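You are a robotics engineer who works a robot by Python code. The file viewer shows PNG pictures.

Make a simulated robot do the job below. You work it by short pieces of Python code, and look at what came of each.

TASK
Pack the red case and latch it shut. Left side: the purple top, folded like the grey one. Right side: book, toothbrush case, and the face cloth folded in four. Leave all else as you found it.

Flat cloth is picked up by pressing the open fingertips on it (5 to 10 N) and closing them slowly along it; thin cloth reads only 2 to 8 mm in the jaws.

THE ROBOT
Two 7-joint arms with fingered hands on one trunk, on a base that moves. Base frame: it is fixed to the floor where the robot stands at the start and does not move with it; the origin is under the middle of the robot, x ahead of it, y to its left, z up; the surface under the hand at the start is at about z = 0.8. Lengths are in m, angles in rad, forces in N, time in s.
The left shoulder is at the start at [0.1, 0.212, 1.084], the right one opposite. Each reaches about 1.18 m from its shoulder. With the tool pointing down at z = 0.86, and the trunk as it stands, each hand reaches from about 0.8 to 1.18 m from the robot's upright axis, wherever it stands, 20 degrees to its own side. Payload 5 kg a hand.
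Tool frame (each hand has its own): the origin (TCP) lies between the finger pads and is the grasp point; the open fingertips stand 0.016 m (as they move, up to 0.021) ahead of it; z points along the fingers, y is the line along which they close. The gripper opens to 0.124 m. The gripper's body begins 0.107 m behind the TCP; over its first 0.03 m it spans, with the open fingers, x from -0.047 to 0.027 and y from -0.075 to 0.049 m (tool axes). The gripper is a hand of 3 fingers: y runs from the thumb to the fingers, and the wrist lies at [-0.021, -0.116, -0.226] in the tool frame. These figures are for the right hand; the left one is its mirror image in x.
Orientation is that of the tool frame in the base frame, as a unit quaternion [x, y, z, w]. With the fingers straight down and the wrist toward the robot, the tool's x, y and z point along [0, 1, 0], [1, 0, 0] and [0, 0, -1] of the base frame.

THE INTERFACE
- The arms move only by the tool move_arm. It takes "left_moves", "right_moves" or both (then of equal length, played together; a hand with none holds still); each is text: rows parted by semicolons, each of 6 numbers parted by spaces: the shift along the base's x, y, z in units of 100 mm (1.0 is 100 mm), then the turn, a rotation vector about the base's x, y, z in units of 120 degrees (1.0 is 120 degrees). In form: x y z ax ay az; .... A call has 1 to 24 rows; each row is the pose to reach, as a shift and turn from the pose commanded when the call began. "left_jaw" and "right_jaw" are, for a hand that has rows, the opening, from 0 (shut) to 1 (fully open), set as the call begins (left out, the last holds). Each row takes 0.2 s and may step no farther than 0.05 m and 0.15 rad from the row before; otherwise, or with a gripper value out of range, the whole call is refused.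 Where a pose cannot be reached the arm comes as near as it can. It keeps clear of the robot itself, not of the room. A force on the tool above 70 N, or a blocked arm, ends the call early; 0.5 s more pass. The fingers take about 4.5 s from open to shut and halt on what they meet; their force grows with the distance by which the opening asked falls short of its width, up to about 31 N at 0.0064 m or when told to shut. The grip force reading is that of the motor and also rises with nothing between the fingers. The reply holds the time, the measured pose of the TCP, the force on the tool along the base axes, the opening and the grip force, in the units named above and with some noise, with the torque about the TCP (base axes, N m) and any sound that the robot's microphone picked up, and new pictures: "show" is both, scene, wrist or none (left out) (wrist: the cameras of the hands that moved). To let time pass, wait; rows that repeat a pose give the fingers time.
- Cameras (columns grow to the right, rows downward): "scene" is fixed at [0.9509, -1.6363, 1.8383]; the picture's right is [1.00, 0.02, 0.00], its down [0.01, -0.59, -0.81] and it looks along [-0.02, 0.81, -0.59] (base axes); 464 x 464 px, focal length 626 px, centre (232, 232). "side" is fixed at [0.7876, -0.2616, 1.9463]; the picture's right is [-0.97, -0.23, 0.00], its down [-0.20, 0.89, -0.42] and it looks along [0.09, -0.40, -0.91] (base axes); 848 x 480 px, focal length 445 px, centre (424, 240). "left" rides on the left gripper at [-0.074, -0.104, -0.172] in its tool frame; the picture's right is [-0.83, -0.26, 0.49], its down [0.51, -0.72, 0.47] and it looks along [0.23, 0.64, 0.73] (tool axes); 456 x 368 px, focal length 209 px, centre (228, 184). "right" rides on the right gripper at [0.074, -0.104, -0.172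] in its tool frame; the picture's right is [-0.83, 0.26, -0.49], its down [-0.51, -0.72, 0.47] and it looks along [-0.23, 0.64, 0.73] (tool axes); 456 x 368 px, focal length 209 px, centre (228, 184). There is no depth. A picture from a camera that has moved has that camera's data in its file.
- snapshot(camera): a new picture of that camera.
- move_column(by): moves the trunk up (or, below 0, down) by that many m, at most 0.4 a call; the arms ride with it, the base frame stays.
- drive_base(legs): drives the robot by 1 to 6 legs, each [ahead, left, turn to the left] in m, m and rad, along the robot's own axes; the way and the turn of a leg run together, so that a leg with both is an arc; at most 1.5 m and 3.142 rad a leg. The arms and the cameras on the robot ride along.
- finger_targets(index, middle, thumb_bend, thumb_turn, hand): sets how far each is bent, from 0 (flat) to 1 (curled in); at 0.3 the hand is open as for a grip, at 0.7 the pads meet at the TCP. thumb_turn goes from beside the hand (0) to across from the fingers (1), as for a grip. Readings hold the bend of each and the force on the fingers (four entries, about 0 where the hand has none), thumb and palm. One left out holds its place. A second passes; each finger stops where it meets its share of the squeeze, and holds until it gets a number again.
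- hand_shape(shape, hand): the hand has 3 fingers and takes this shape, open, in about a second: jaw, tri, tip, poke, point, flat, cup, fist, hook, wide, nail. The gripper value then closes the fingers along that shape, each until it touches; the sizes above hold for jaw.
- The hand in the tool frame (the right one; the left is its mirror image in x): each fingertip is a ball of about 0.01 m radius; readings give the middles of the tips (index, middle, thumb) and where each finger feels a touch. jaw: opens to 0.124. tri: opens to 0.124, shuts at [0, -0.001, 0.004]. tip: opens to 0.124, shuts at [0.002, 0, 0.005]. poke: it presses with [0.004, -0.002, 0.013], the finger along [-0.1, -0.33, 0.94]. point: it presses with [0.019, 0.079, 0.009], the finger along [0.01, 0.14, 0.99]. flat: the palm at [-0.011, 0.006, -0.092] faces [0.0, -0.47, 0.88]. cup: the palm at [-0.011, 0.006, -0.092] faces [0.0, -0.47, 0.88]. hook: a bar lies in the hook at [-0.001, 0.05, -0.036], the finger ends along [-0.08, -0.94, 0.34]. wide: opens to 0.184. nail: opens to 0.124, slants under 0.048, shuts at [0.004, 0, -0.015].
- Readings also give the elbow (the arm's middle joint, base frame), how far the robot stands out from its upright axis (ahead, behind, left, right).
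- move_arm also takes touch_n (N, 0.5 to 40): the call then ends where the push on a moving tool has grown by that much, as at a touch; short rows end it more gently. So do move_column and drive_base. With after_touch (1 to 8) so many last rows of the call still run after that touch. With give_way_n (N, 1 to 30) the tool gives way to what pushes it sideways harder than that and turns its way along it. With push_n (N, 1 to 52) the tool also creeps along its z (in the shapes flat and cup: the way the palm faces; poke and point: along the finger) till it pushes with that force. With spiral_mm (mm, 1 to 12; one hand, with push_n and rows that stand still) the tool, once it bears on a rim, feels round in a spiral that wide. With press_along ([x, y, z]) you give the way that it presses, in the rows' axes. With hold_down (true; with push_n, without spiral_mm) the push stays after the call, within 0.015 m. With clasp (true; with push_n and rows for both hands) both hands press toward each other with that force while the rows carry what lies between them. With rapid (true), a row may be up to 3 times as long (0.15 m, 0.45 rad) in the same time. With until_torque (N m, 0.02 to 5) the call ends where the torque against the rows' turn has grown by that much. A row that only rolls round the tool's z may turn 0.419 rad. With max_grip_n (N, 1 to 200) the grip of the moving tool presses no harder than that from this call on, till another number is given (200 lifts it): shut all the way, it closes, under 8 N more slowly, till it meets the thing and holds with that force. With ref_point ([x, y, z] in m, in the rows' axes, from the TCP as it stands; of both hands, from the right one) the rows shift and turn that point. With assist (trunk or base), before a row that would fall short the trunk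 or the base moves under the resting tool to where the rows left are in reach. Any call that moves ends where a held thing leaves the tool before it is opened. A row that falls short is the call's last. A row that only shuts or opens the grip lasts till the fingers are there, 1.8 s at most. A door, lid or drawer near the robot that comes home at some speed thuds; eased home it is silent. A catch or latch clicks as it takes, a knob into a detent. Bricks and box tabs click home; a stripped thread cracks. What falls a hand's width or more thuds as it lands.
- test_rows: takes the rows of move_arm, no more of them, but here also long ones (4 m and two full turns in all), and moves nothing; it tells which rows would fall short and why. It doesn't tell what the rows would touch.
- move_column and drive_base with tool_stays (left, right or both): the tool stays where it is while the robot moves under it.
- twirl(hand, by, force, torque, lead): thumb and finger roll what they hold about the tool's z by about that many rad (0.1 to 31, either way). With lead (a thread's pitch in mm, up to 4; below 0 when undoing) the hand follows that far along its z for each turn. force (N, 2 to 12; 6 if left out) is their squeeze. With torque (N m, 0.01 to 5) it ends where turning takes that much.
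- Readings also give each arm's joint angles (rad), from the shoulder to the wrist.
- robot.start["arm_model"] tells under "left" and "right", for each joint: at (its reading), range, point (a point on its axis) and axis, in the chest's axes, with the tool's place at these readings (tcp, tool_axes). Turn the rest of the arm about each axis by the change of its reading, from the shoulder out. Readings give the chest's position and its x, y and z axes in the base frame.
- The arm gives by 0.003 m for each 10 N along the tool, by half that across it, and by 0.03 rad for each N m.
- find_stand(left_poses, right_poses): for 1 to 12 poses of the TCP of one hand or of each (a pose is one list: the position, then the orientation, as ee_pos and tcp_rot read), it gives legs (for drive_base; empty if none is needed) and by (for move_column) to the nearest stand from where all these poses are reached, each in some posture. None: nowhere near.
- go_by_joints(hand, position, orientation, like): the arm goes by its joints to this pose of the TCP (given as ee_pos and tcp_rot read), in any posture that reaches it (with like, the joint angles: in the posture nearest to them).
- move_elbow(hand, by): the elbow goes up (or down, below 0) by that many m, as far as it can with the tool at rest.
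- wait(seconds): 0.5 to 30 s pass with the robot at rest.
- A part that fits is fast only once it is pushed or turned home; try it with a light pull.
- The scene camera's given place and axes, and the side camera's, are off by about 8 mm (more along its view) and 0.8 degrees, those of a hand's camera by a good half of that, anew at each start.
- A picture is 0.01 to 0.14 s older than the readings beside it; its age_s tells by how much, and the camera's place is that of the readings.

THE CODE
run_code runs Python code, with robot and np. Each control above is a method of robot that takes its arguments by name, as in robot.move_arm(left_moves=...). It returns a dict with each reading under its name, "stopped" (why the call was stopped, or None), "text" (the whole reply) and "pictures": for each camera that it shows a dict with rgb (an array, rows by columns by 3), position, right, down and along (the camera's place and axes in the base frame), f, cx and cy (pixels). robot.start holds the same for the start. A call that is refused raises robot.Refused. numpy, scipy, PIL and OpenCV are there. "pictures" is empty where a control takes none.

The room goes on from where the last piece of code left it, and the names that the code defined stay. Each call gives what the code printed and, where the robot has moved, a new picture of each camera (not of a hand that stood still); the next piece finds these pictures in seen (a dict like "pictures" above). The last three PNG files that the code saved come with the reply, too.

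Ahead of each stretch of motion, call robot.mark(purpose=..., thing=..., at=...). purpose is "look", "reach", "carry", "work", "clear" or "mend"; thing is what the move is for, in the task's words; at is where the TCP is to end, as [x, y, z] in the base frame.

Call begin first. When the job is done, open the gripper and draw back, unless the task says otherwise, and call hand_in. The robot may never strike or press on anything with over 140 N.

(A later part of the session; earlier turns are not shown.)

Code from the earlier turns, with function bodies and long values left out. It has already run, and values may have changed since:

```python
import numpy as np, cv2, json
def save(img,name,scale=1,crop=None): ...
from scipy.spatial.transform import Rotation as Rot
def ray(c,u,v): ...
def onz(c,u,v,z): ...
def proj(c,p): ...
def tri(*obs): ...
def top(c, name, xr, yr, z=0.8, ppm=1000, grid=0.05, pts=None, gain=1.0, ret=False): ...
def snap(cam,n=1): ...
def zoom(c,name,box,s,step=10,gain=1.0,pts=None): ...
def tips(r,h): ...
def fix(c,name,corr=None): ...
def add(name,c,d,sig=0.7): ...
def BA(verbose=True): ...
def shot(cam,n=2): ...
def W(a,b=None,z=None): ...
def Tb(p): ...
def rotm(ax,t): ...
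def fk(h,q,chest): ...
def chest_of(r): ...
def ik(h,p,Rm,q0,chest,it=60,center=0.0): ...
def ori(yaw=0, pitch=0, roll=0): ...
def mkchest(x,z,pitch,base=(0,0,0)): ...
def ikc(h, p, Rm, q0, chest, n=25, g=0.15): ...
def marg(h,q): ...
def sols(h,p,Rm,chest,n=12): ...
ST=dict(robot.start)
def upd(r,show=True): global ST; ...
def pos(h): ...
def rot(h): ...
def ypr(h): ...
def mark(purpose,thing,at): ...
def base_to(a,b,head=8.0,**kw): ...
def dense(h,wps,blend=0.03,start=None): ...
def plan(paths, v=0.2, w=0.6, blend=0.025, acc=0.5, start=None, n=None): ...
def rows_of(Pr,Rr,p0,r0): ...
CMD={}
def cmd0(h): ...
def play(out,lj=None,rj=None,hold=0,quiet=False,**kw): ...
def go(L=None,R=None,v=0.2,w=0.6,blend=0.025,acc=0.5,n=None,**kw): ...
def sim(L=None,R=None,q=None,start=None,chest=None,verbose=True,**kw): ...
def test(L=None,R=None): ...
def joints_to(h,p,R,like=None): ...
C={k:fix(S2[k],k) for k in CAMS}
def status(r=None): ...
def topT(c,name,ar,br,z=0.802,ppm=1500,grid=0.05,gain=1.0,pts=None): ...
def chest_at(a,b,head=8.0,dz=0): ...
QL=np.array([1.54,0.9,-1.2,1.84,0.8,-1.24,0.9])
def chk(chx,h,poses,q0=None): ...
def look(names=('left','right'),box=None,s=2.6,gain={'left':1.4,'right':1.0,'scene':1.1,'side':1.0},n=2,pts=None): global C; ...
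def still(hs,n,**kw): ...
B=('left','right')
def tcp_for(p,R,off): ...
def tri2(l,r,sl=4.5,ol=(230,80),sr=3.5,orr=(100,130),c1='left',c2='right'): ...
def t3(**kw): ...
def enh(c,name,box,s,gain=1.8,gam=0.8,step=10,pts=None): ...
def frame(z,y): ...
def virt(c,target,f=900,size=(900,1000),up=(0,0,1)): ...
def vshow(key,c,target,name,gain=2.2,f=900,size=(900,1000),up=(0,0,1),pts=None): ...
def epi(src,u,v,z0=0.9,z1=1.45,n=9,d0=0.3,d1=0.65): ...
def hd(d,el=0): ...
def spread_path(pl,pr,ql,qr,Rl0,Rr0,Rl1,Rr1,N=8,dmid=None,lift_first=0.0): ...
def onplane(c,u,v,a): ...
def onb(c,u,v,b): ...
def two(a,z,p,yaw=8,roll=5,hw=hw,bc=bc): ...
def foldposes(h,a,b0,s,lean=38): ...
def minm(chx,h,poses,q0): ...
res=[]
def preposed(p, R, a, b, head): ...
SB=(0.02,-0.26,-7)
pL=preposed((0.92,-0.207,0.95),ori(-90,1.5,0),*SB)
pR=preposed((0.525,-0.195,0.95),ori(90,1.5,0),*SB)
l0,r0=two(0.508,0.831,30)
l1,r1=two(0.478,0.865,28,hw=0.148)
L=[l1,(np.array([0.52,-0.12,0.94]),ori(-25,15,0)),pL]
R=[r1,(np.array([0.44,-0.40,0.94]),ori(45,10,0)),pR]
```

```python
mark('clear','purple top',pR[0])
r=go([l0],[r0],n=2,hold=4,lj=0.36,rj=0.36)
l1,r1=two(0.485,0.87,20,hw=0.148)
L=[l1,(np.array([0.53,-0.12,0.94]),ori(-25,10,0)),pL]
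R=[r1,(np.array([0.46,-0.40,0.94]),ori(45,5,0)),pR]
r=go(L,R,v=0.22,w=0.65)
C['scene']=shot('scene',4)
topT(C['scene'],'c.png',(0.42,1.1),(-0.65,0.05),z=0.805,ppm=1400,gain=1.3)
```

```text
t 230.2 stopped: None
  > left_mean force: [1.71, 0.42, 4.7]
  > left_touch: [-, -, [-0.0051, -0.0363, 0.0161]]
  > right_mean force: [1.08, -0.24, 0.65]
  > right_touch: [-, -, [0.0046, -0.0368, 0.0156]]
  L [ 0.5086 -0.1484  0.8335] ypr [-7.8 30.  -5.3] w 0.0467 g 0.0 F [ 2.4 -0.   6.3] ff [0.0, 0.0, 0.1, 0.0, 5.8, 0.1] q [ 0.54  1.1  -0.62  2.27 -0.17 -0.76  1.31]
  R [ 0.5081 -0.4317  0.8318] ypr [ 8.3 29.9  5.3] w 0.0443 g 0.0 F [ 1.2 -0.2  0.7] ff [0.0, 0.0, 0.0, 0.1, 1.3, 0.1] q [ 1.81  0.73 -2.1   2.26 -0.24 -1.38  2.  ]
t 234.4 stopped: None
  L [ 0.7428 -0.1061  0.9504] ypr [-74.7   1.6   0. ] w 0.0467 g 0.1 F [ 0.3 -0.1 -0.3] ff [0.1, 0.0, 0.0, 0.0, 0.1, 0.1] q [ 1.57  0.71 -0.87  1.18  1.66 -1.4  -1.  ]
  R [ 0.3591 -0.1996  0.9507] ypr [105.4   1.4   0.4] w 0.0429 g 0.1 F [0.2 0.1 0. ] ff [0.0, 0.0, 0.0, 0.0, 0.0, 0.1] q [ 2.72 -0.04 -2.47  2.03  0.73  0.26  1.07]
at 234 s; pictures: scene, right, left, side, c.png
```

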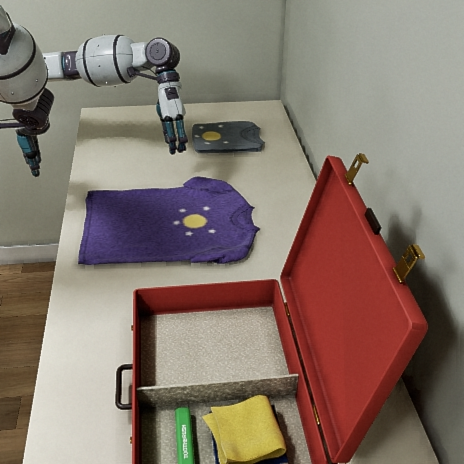

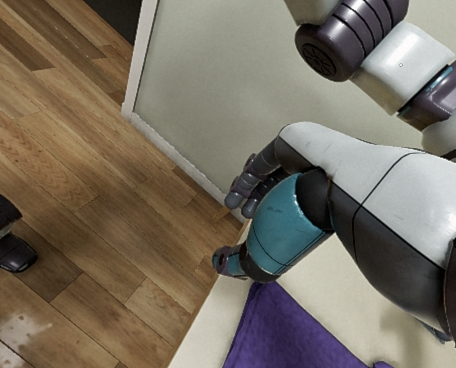

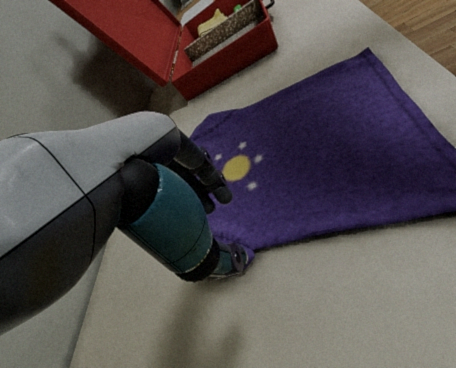

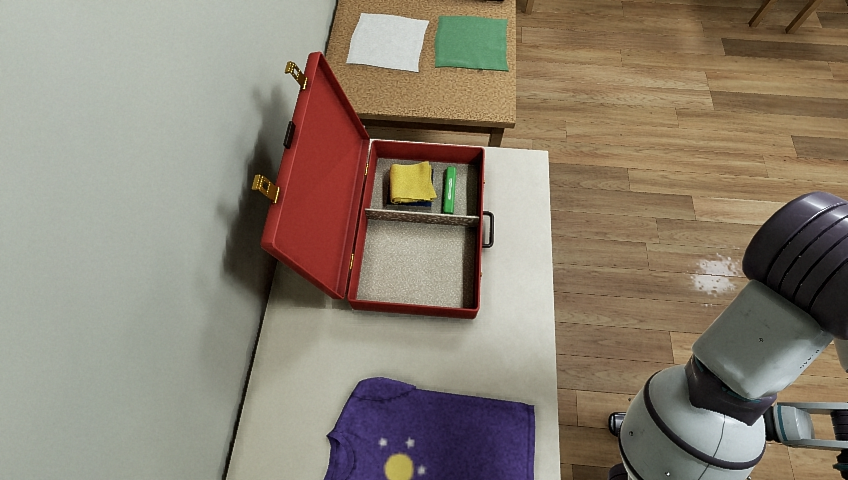

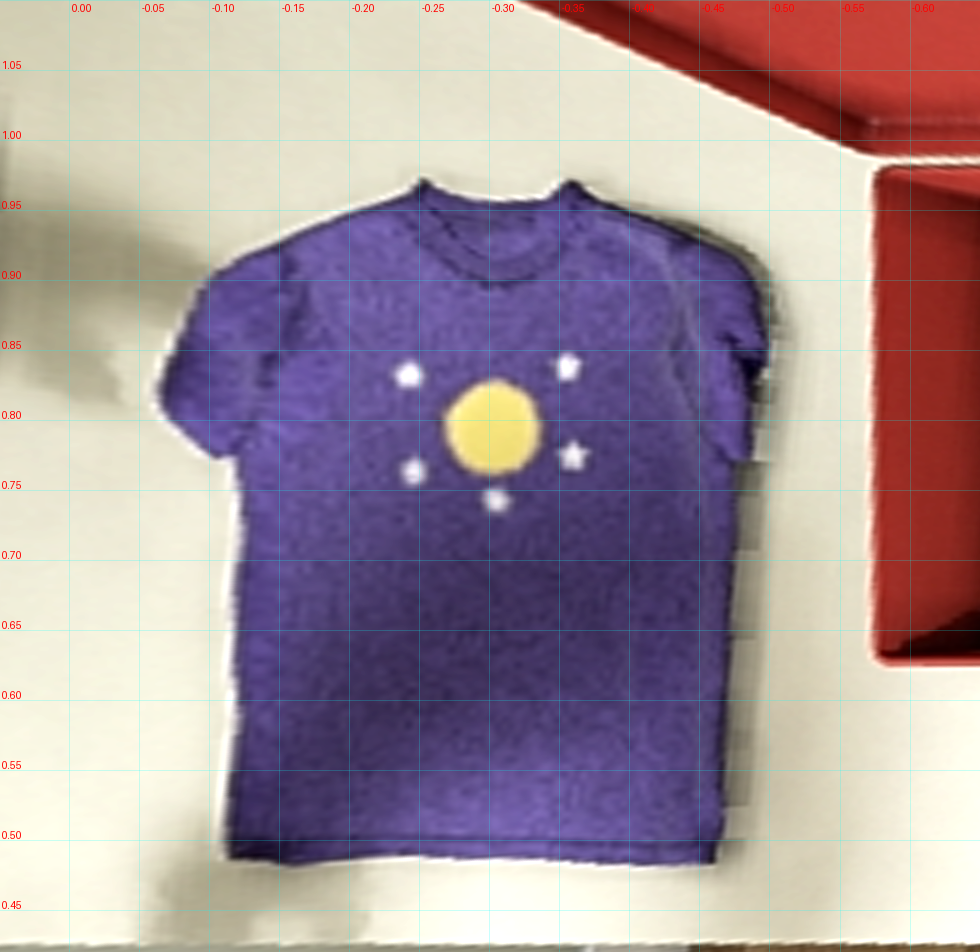

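```python
mark('reach','purple top (left fold line)',(0.92,-0.207,0.95))
r=base_to(*SB);CMD.clear()
print(ST['robot x, y, heading'],Tb(np.array([*ST['robot x, y, heading'][:2],0])))
look(('right','left'),s=[2.4,2.4],gain={'left':1.9,'right':1.2,'scene':1.1,'side':1.0})
topT(C['left'],'c.png',(0.42,1.05),(-0.55,0.05),z=0.807,ppm=1500,gain=2.0)
```

```text
t 236.8 stopped: None
  L [ 0.935  -0.2203  0.9493] ypr [-89.7   1.5   0. ] w 0.0467 g 0.1 F [ 0.6  0.1 -0.1] ff [0.0, 0.0, 0.0, 0.0, 0.0, 0.0] q [ 1.57  0.71 -0.87  1.18  1.66 -1.4  -1.  ]
  R [ 0.5399 -0.2107  0.9503] ypr [90.3  1.4  0.4] w 0.0429 g 0.0 F [ 0.3 -0.1  0.2] ff [0.1, 0.1, 0.0, 0.0, 0.1, 0.0] q [ 2.72 -0.04 -2.46  2.04  0.73  0.26  1.07]
[0.0731, -0.2631, -0.115] [ 0.0358 -0.2707  0.    ]
at 237 s; pictures: scene, right, left, side, a.png, b.png, c.png
```

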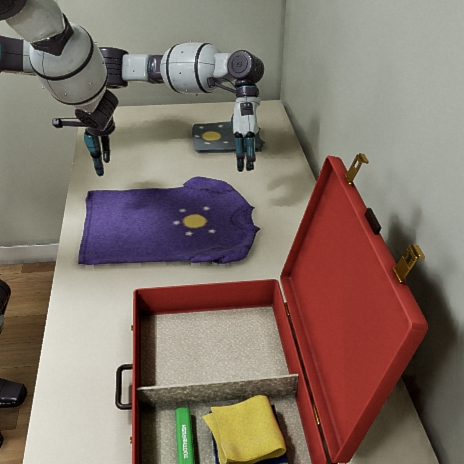

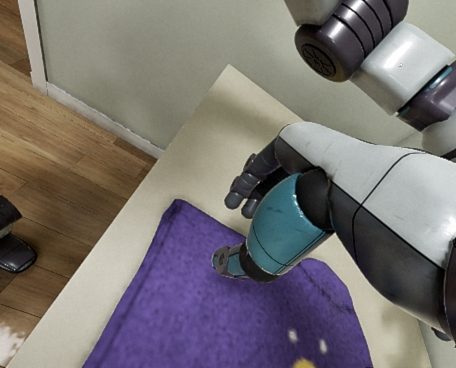

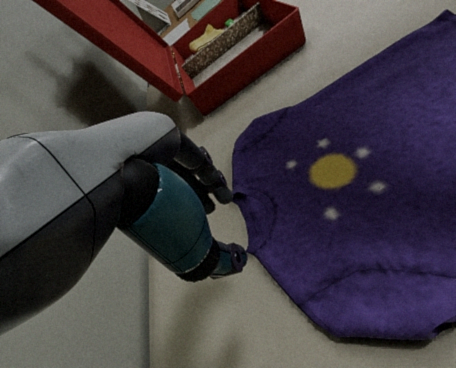

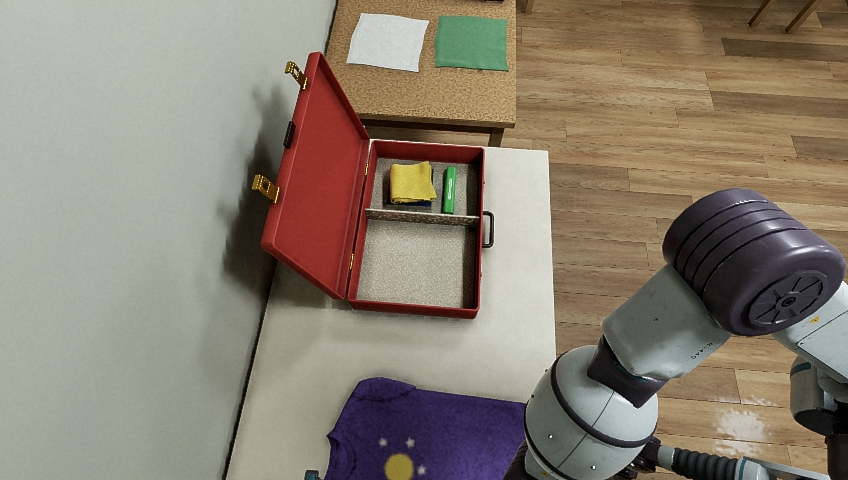

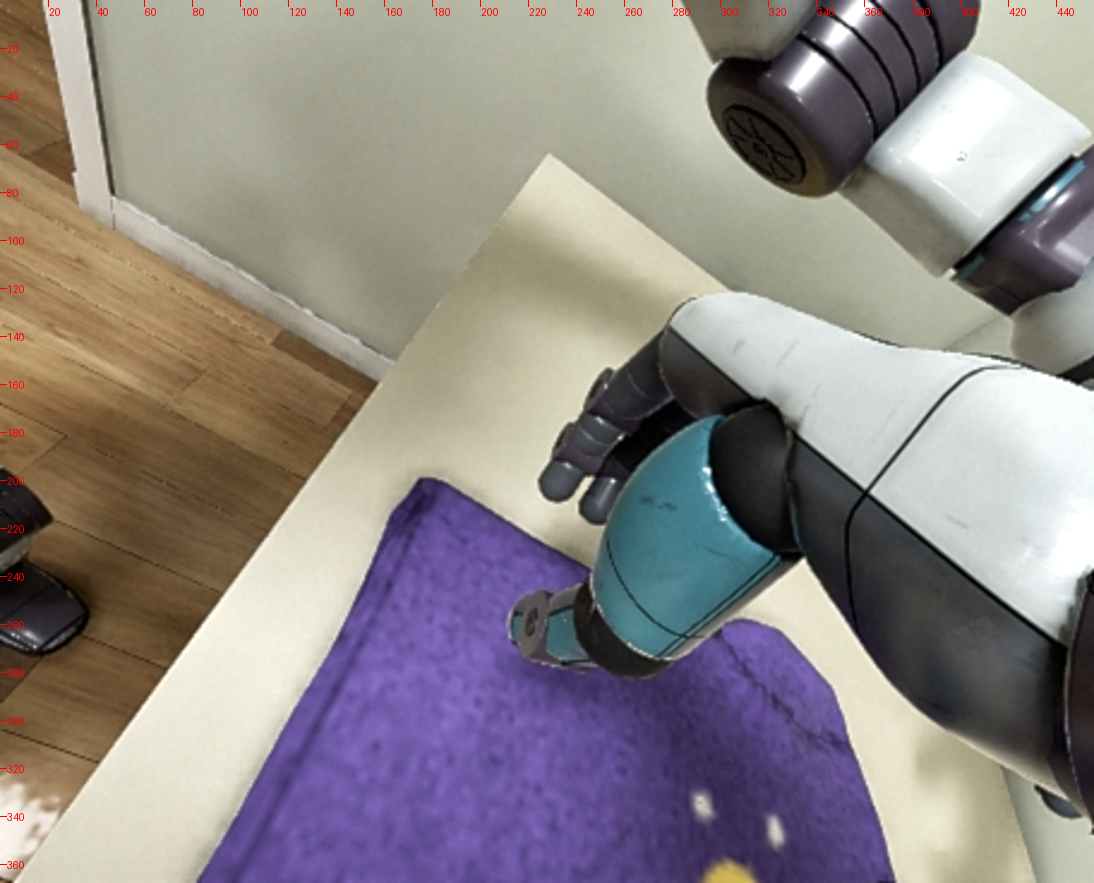

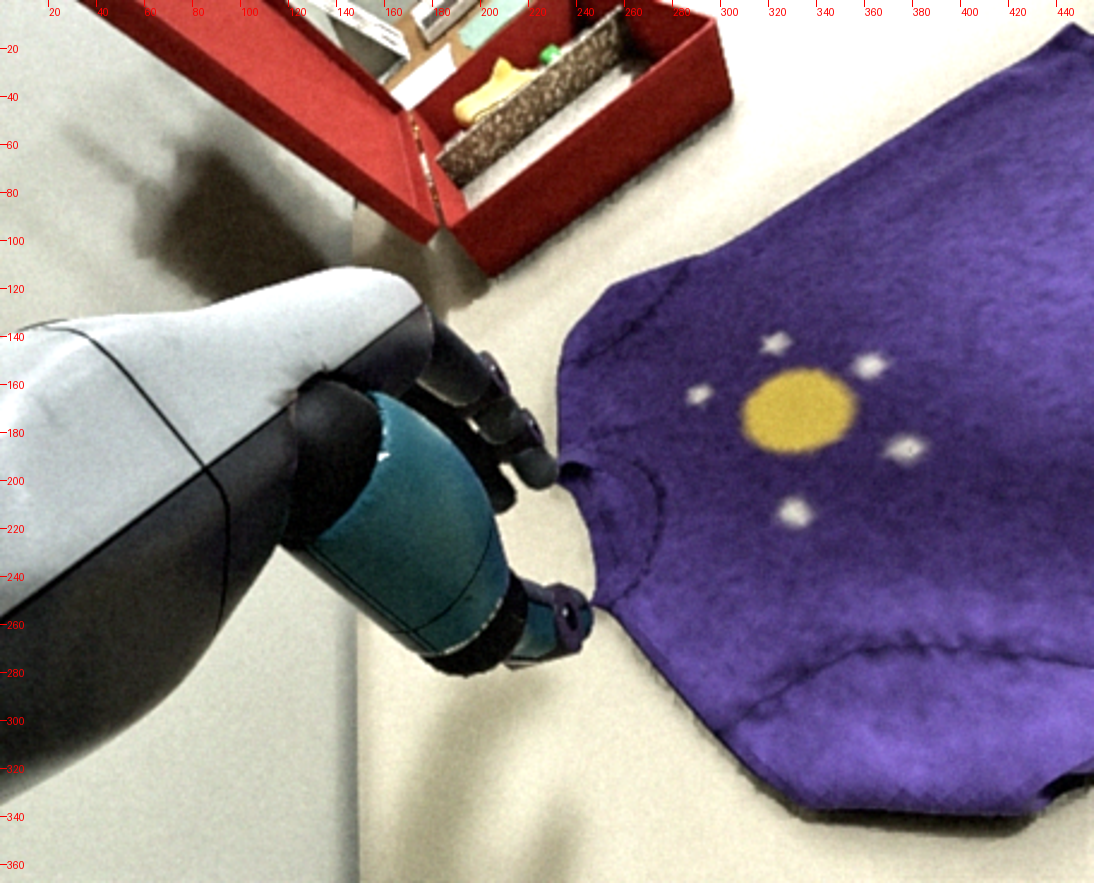

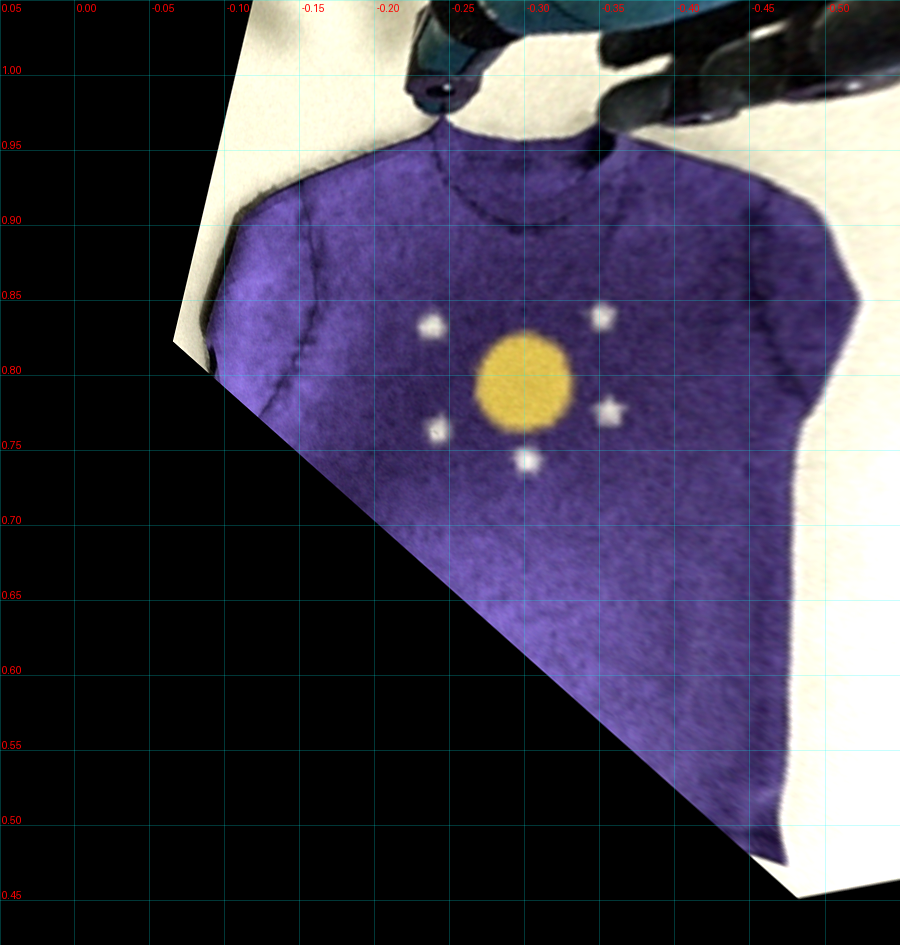

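```python
gL=np.array([0.915,-0.203,0.829]);gR=np.array([0.515,-0.192,0.829])
mark('reach','purple top (left fold line)',gL)
r=go([(gL+[0,0,0.04],ori(-88.5,1.5,0)),(gL,ori(-88.5,1.5,0))],[(gR+[0,0,0.04],ori(91.5,1.5,0)),(gR,ori(91.5,1.5,0))],v=0.12,blend=0.01)
r=still(B,6,push_n=6)
print([Tb(t).round(3) for t in tips(ST,'left')],[Tb(t).round(3) for t in tips(ST,'right')])
look(('right','left'),s=[2.4,2.4],gain={'left':1.9,'right':1.2,'scene':1.1,'side':1.0})
```

```text
t 238.6 stopped: None
  L [ 0.9141 -0.2028  0.8296] ypr [-88.6   1.4   0. ] w 0.0467 g 0.0 F [ 0.2 -0.1 -0.1] ff [0.1, 0.1, 0.1, 0.0, 0.0, 0.0] q [ 1.4   0.73 -0.87  1.19  1.64 -1.27 -1.08]
  R [ 0.5147 -0.1921  0.8294] ypr [91.3  1.7 -0.1] w 0.0429 g 0.0 F [ 0.8 -0.2  0.3] ff [0.0, 0.0, 0.1, 0.0, 0.0, 0.1] q [ 2.4  -0.01 -2.42  2.    0.6   0.03  1.  ]
t 240.3 stopped: None
  > left_mean force: [0.21, 0.28, 2.04]
  > right_mean force: [0.75, -0.12, 0.42]
  L [ 0.9142 -0.2031  0.8193] ypr [-88.6   1.2   0. ] w 0.0402 g 5.0 F [0.  0.3 2.7] ff [0.0, 0.1, 0.0, 0.0, 0.0, 0.0] q [ 1.4   0.72 -0.87  1.18  1.64 -1.26 -1.09]
  R [ 0.5137 -0.1921  0.8185] ypr [91.3  1.7 -0. ] w 0.0429 g 0.0 F [0.6 0.  1.1] ff [0.0, 0.0, 0.0, 0.0, 0.0, 0.0] q [ 2.38 -0.01 -2.42  1.99  0.59  0.02  0.99]
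[array([ 0.906, -0.23 ,  0.816]), array([ 0.93 , -0.232,  0.816]), array([ 0.912, -0.18 ,  0.817])] [array([ 0.505, -0.161,  0.814]), array([ 0.528, -0.16 ,  0.814]), array([ 0.514, -0.225,  0.814])]
at 240 s; pictures: scene, right, left, side, a.png, b.png
```

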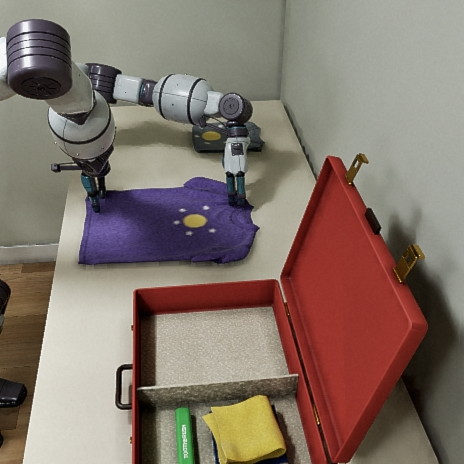

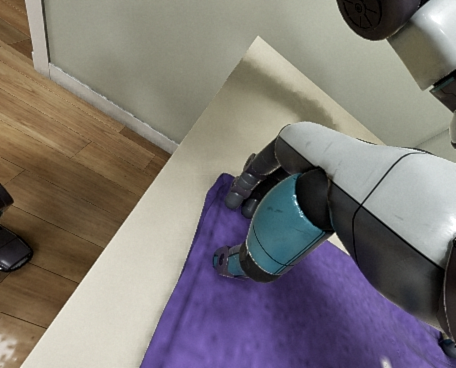

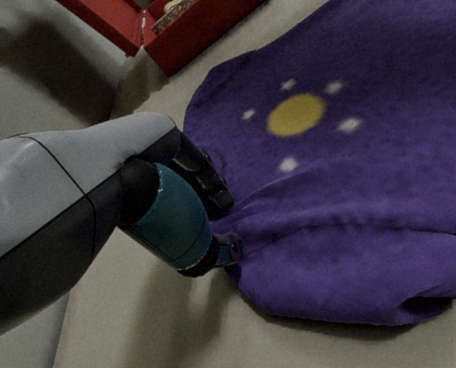

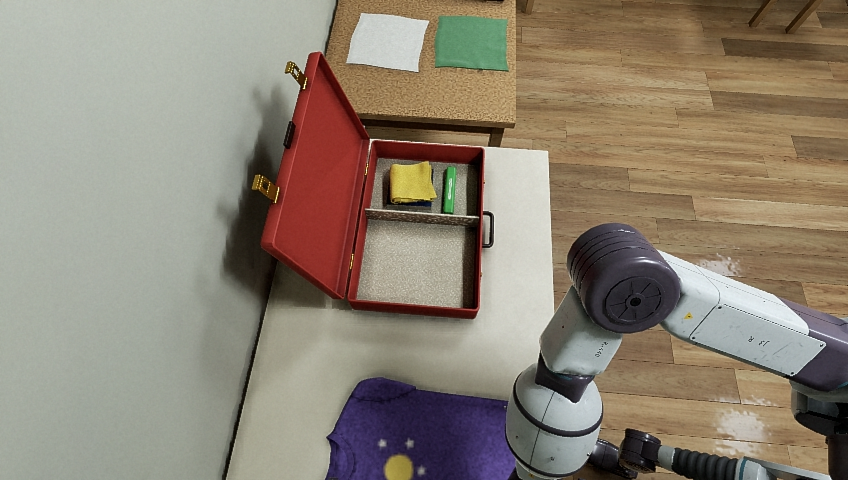

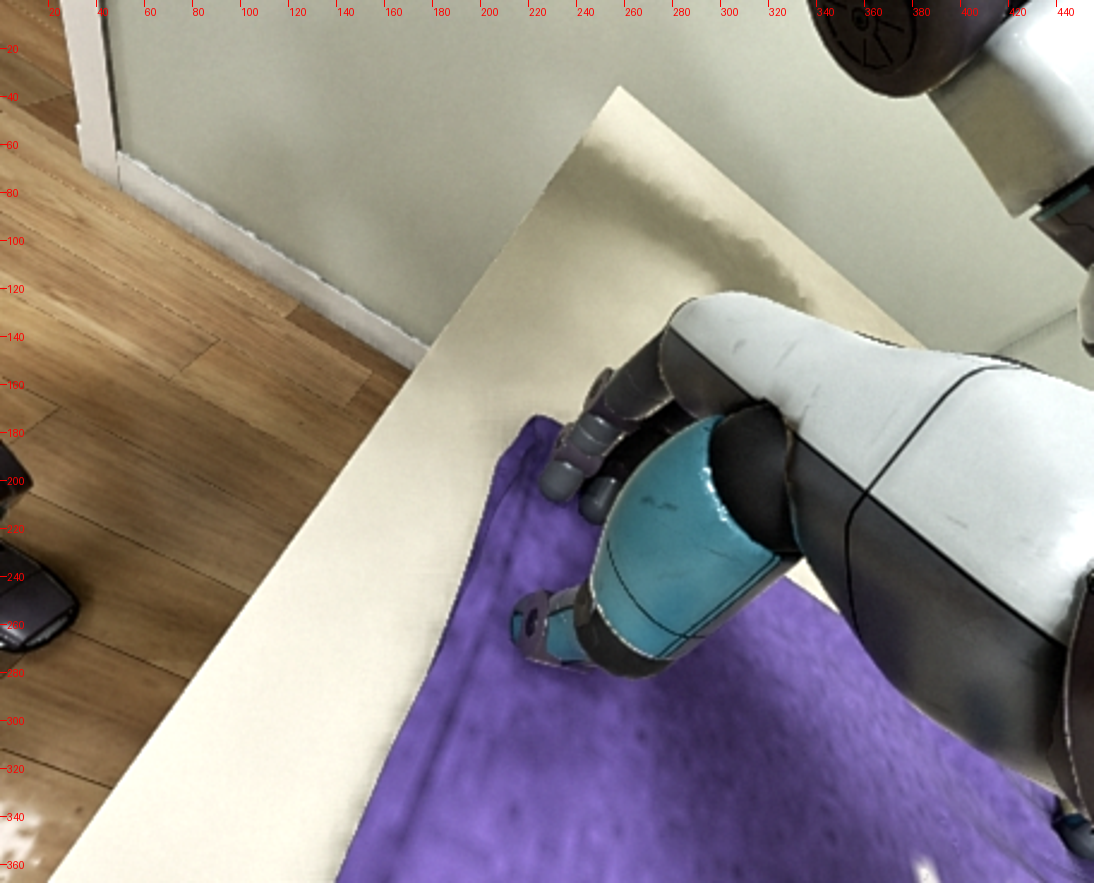

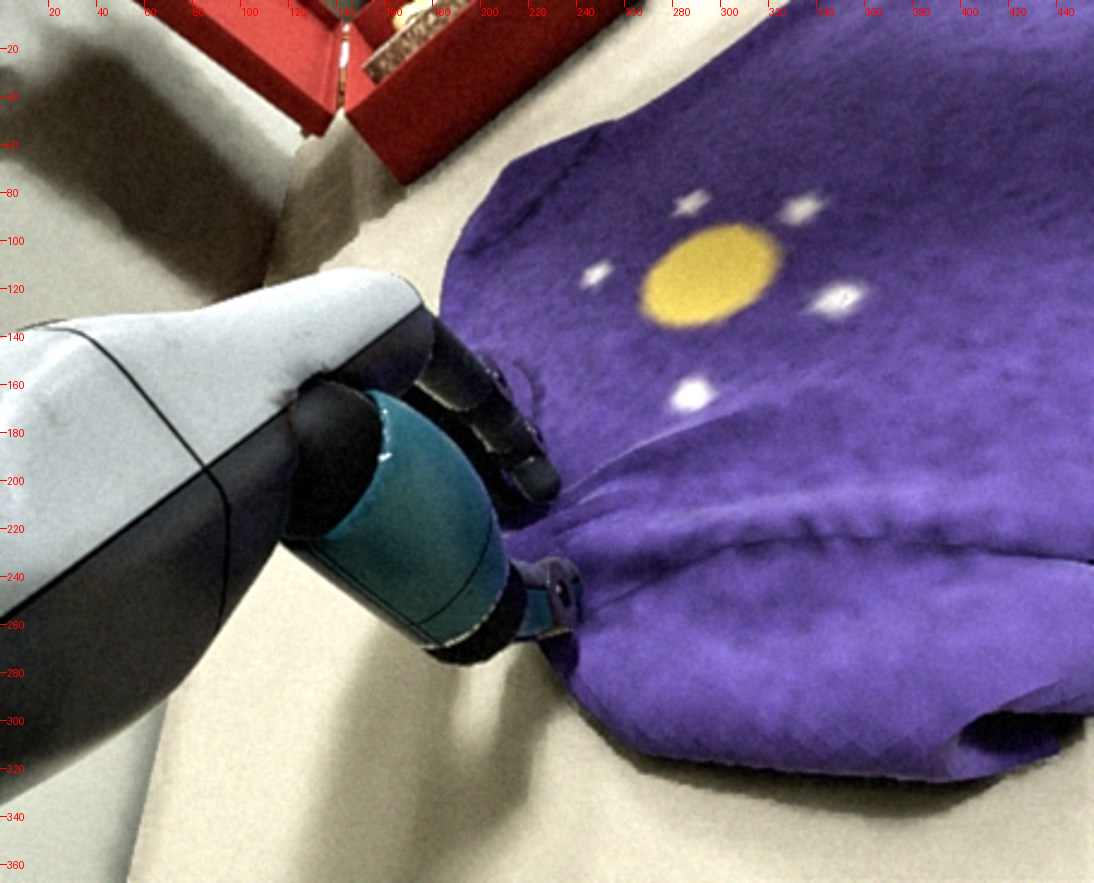

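```python
mark('work','purple top (pinch the left fold line)',gL)
r=still(B,5,push_n=7)
r=still(B,8,push_n=7,left_jaw=0,right_jaw=0,max_grip_n=30)
look(('right','left','scene'),s=[2.4,2.4,4],box=[(0,0,456,368),(0,0,456,368),(50,110,300,290)],gain={'left':1.9,'right':1.2,'scene':1.3,'side':1.0})
```

```text
t 241.7 stopped: None
  > left_mean force: [0.37, -0.73, 6.22]
  > right_mean force: [0.49, -0.49, 6.46]
  L [ 0.9139 -0.2047  0.82  ] ypr [-88.6   1.3   0.1] w 0.034 g 0.9 F [ 0.5 -0.9  6.9] ff [0.1, 0.0, 0.0, 0.1, 0.0, 0.0] q [ 1.4   0.72 -0.87  1.18  1.64 -1.26 -1.09]
  R [ 0.5134 -0.1922  0.8176] ypr [91.3  1.4 -0.2] w 0.044 g 0.1 F [ 0.3 -0.6  7.5] ff [0.1, 0.0, 0.0, 0.0, 0.1, 0.0] q [ 2.38 -0.02 -2.43  1.98  0.6   0.02  1.  ]
t 245.4 stopped: None
  > left_mean force: [-0.47, 0.83, 7.32]
  > right_mean force: [1.15, -1.16, 6.76]
  L [ 0.9143 -0.2043  0.8195] ypr [-88.6   1.6   0.1] w 0.0057 g 30.0 F [1.6 0.2 6.9] ff [0.1, 0.0, 0.0, 0.0, 0.0, 0.0] q [ 1.4   0.72 -0.87  1.18  1.64 -1.26 -1.1 ]
  R [ 0.5137 -0.1921  0.818 ] ypr [91.3  1.5 -0.2] w 0.0 g 30.3 F [ 0.7 -1.4  6.4] ff [0.0, 0.0, 0.0, 0.0, 0.1, 0.0] q [ 2.38 -0.01 -2.42  1.98  0.59  0.02  0.99]
at 246 s; pictures: scene, right, left, side, a.png, b.png, c.png
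```

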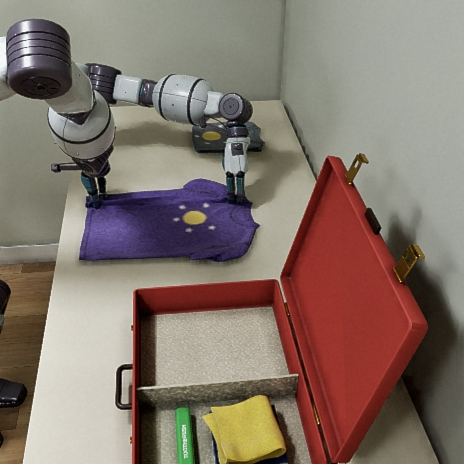

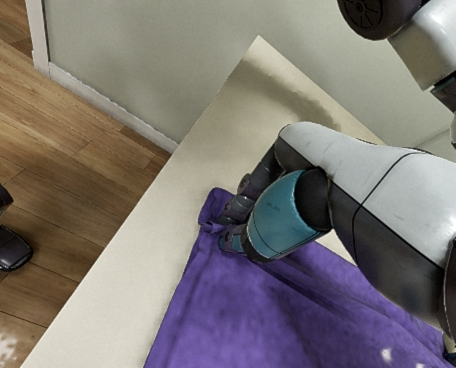

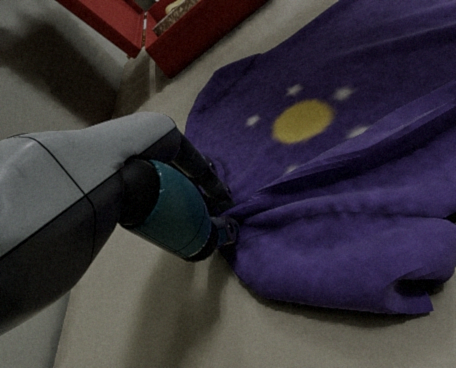

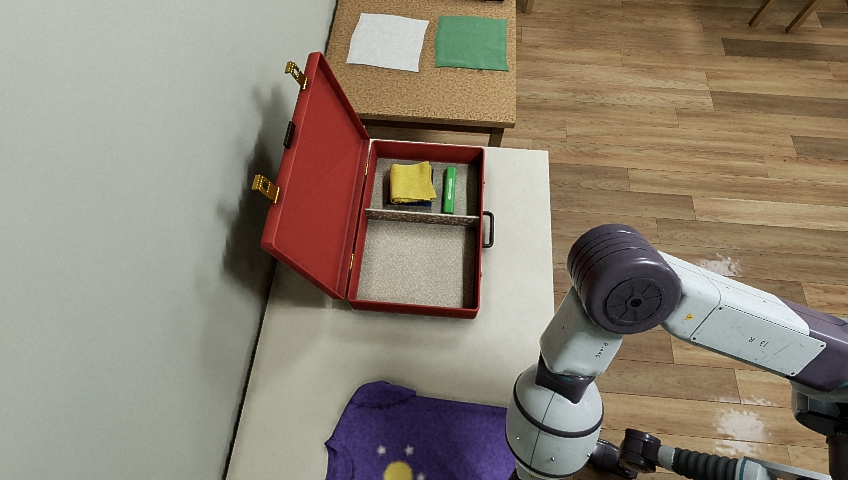

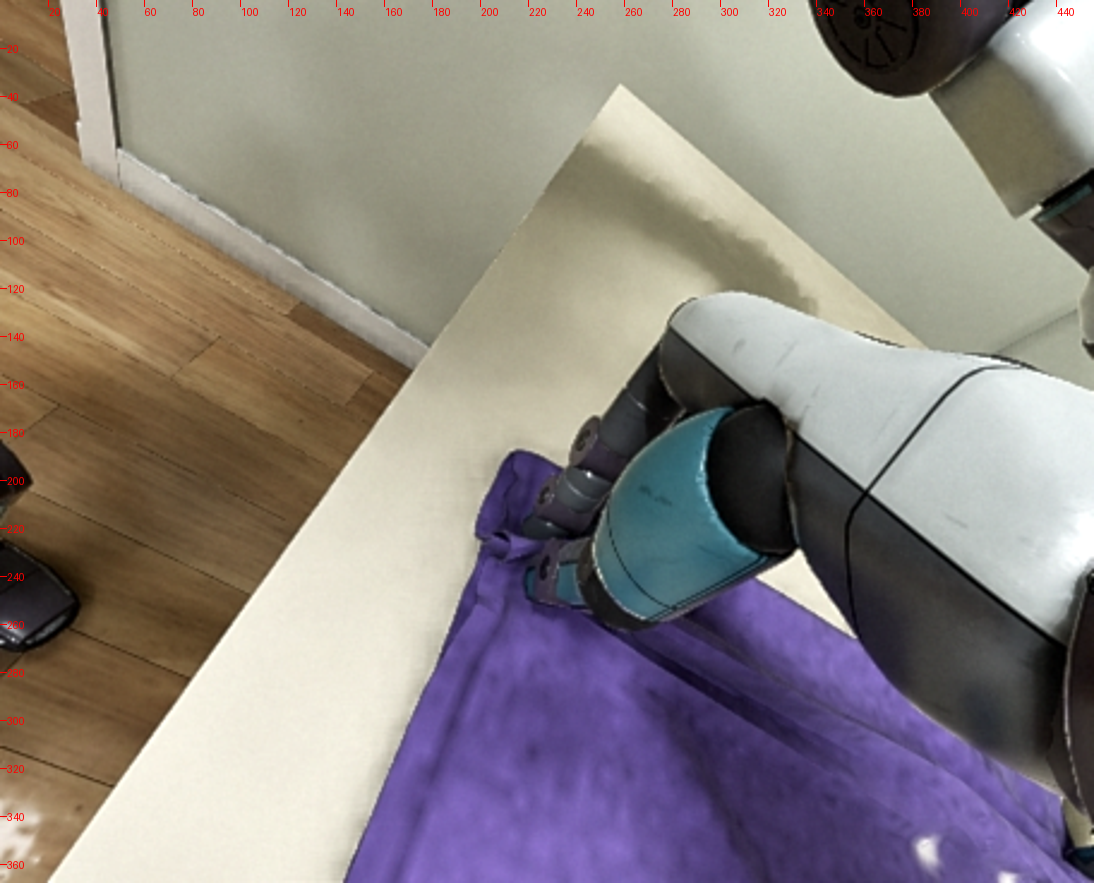

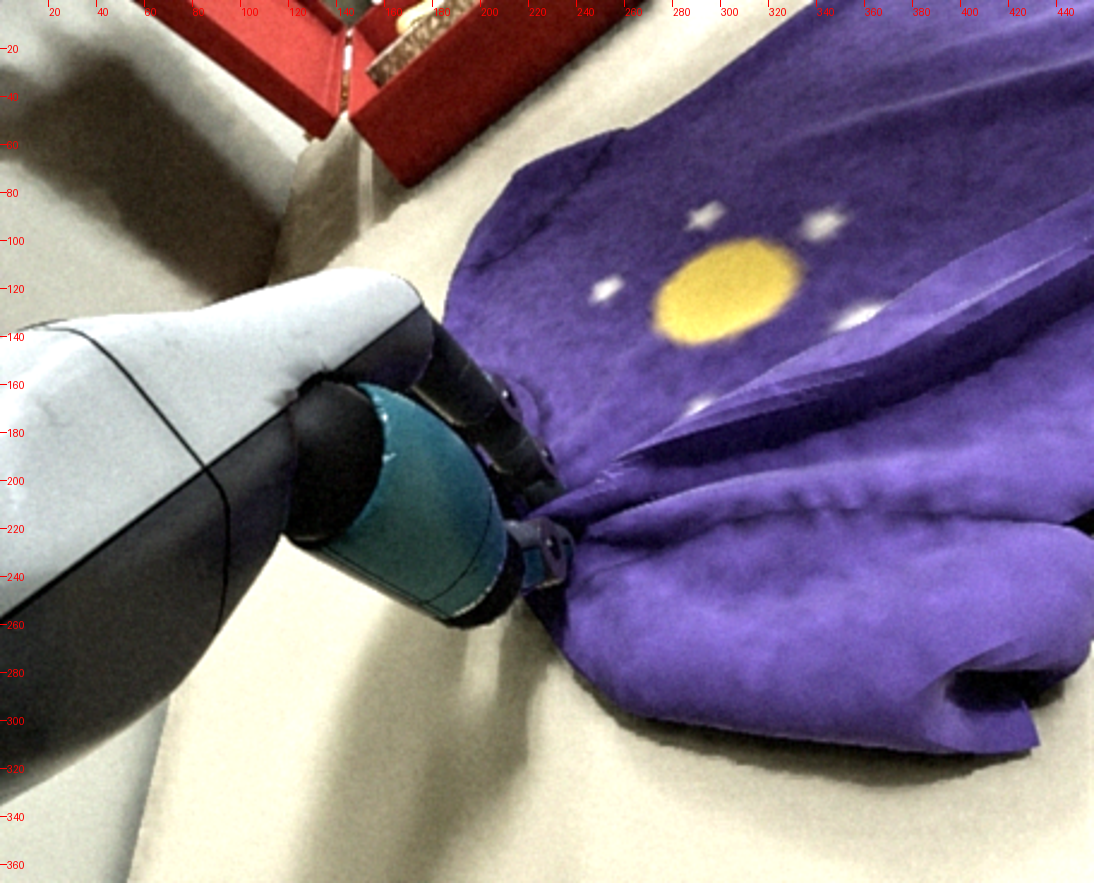

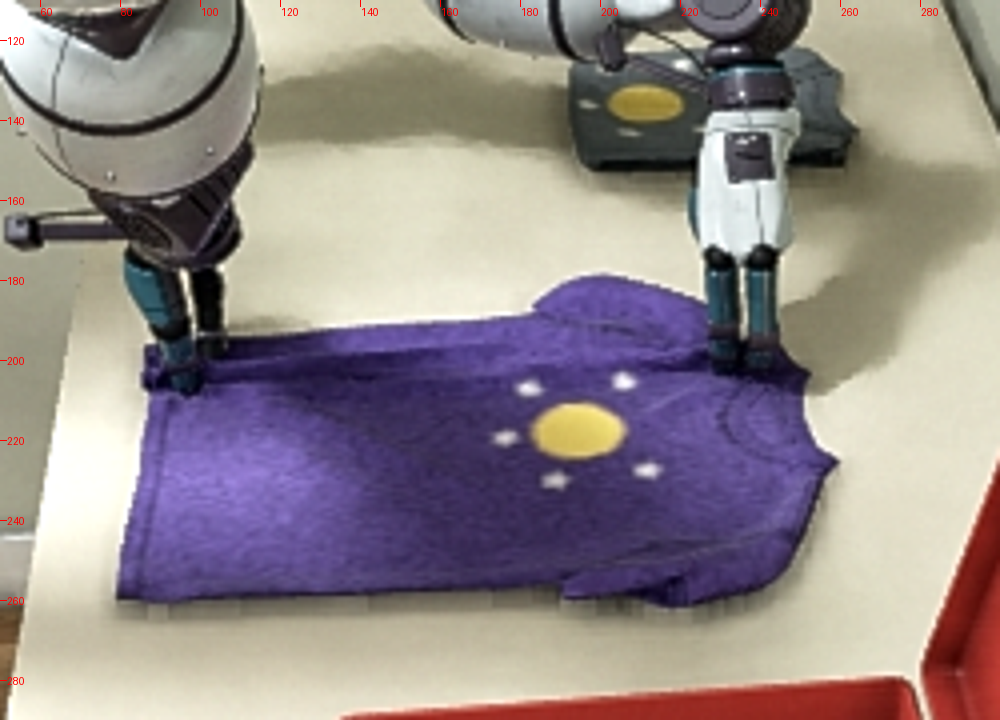

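```python
def fw(db,z,lean,s,gl,gr,t=0.003,yaw=1.5):
    return ((np.array([gl[0]+t,gl[1]+s*db,z]),ori(-90+yaw,s*lean,0)),(np.array([gr[0]-t,gr[1]+s*db,z]),ori(90+yaw,-s*lean,0)))
wp=[fw(-0.005,0.85,0,1,gL,gR,0.001),fw(-0.035,0.92,12,1,gL,gR),fw(-0.07,0.975,25,1,gL,gR)]
L=[w[0] for w in wp];R=[w[1] for w in wp]
sim(L,R)
mark('work','purple top (fold the left side under)',L[-1][0])
r=go(L,R,v=0.12,w=0.5,blend=0.015)
look(('right','left','scene'),s=[2.4,2.4,4],box=[(0,0,456,368),(0,0,456,368),(50,90,300,290)],gain={'left':1.9,'right':1.2,'scene':1.3,'side':1.0})
```

```text
left rows 7 min margin 0.71 max err 0.000 q end [ 1.36  0.66 -0.57  1.25  1.82 -1.29 -1.07] elbow end [0.54 0.1  1.03] elbow zmin 1.03
right rows 7 min margin 0.06 max err 0.000 q end [ 2.9  -0.18 -2.42  2.06 -0.37  0.38  2.3 ] elbow end [ 0.38 -0.48  1.59] elbow zmin 1.40
t 248.1 stopped: None
  L [ 0.9183 -0.2723  0.9714] ypr [-88.4  24.8  -0.2] w 0.0049 g 30.0 F [-0.3  0.6  0.8] ff [0.0, 0.1, 0.0, 0.0, 0.1, 0.0] q [ 1.39  0.7  -0.66  1.25  1.89 -1.24 -1.09]
  R [ 0.513  -0.2614  0.9721] ypr [ 91.7 -25.    0.2] w 0.0 g 29.7 F [ 1.2 -0.3 -0.1] ff [0.1, 0.1, 0.0, 0.1, 0.0, 0.0] q [ 2.96 -0.24 -2.46  2.06 -0.09  0.36  2.04]
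at 250 s; pictures: scene, right, left, side, a.png, b.png, c.png
```

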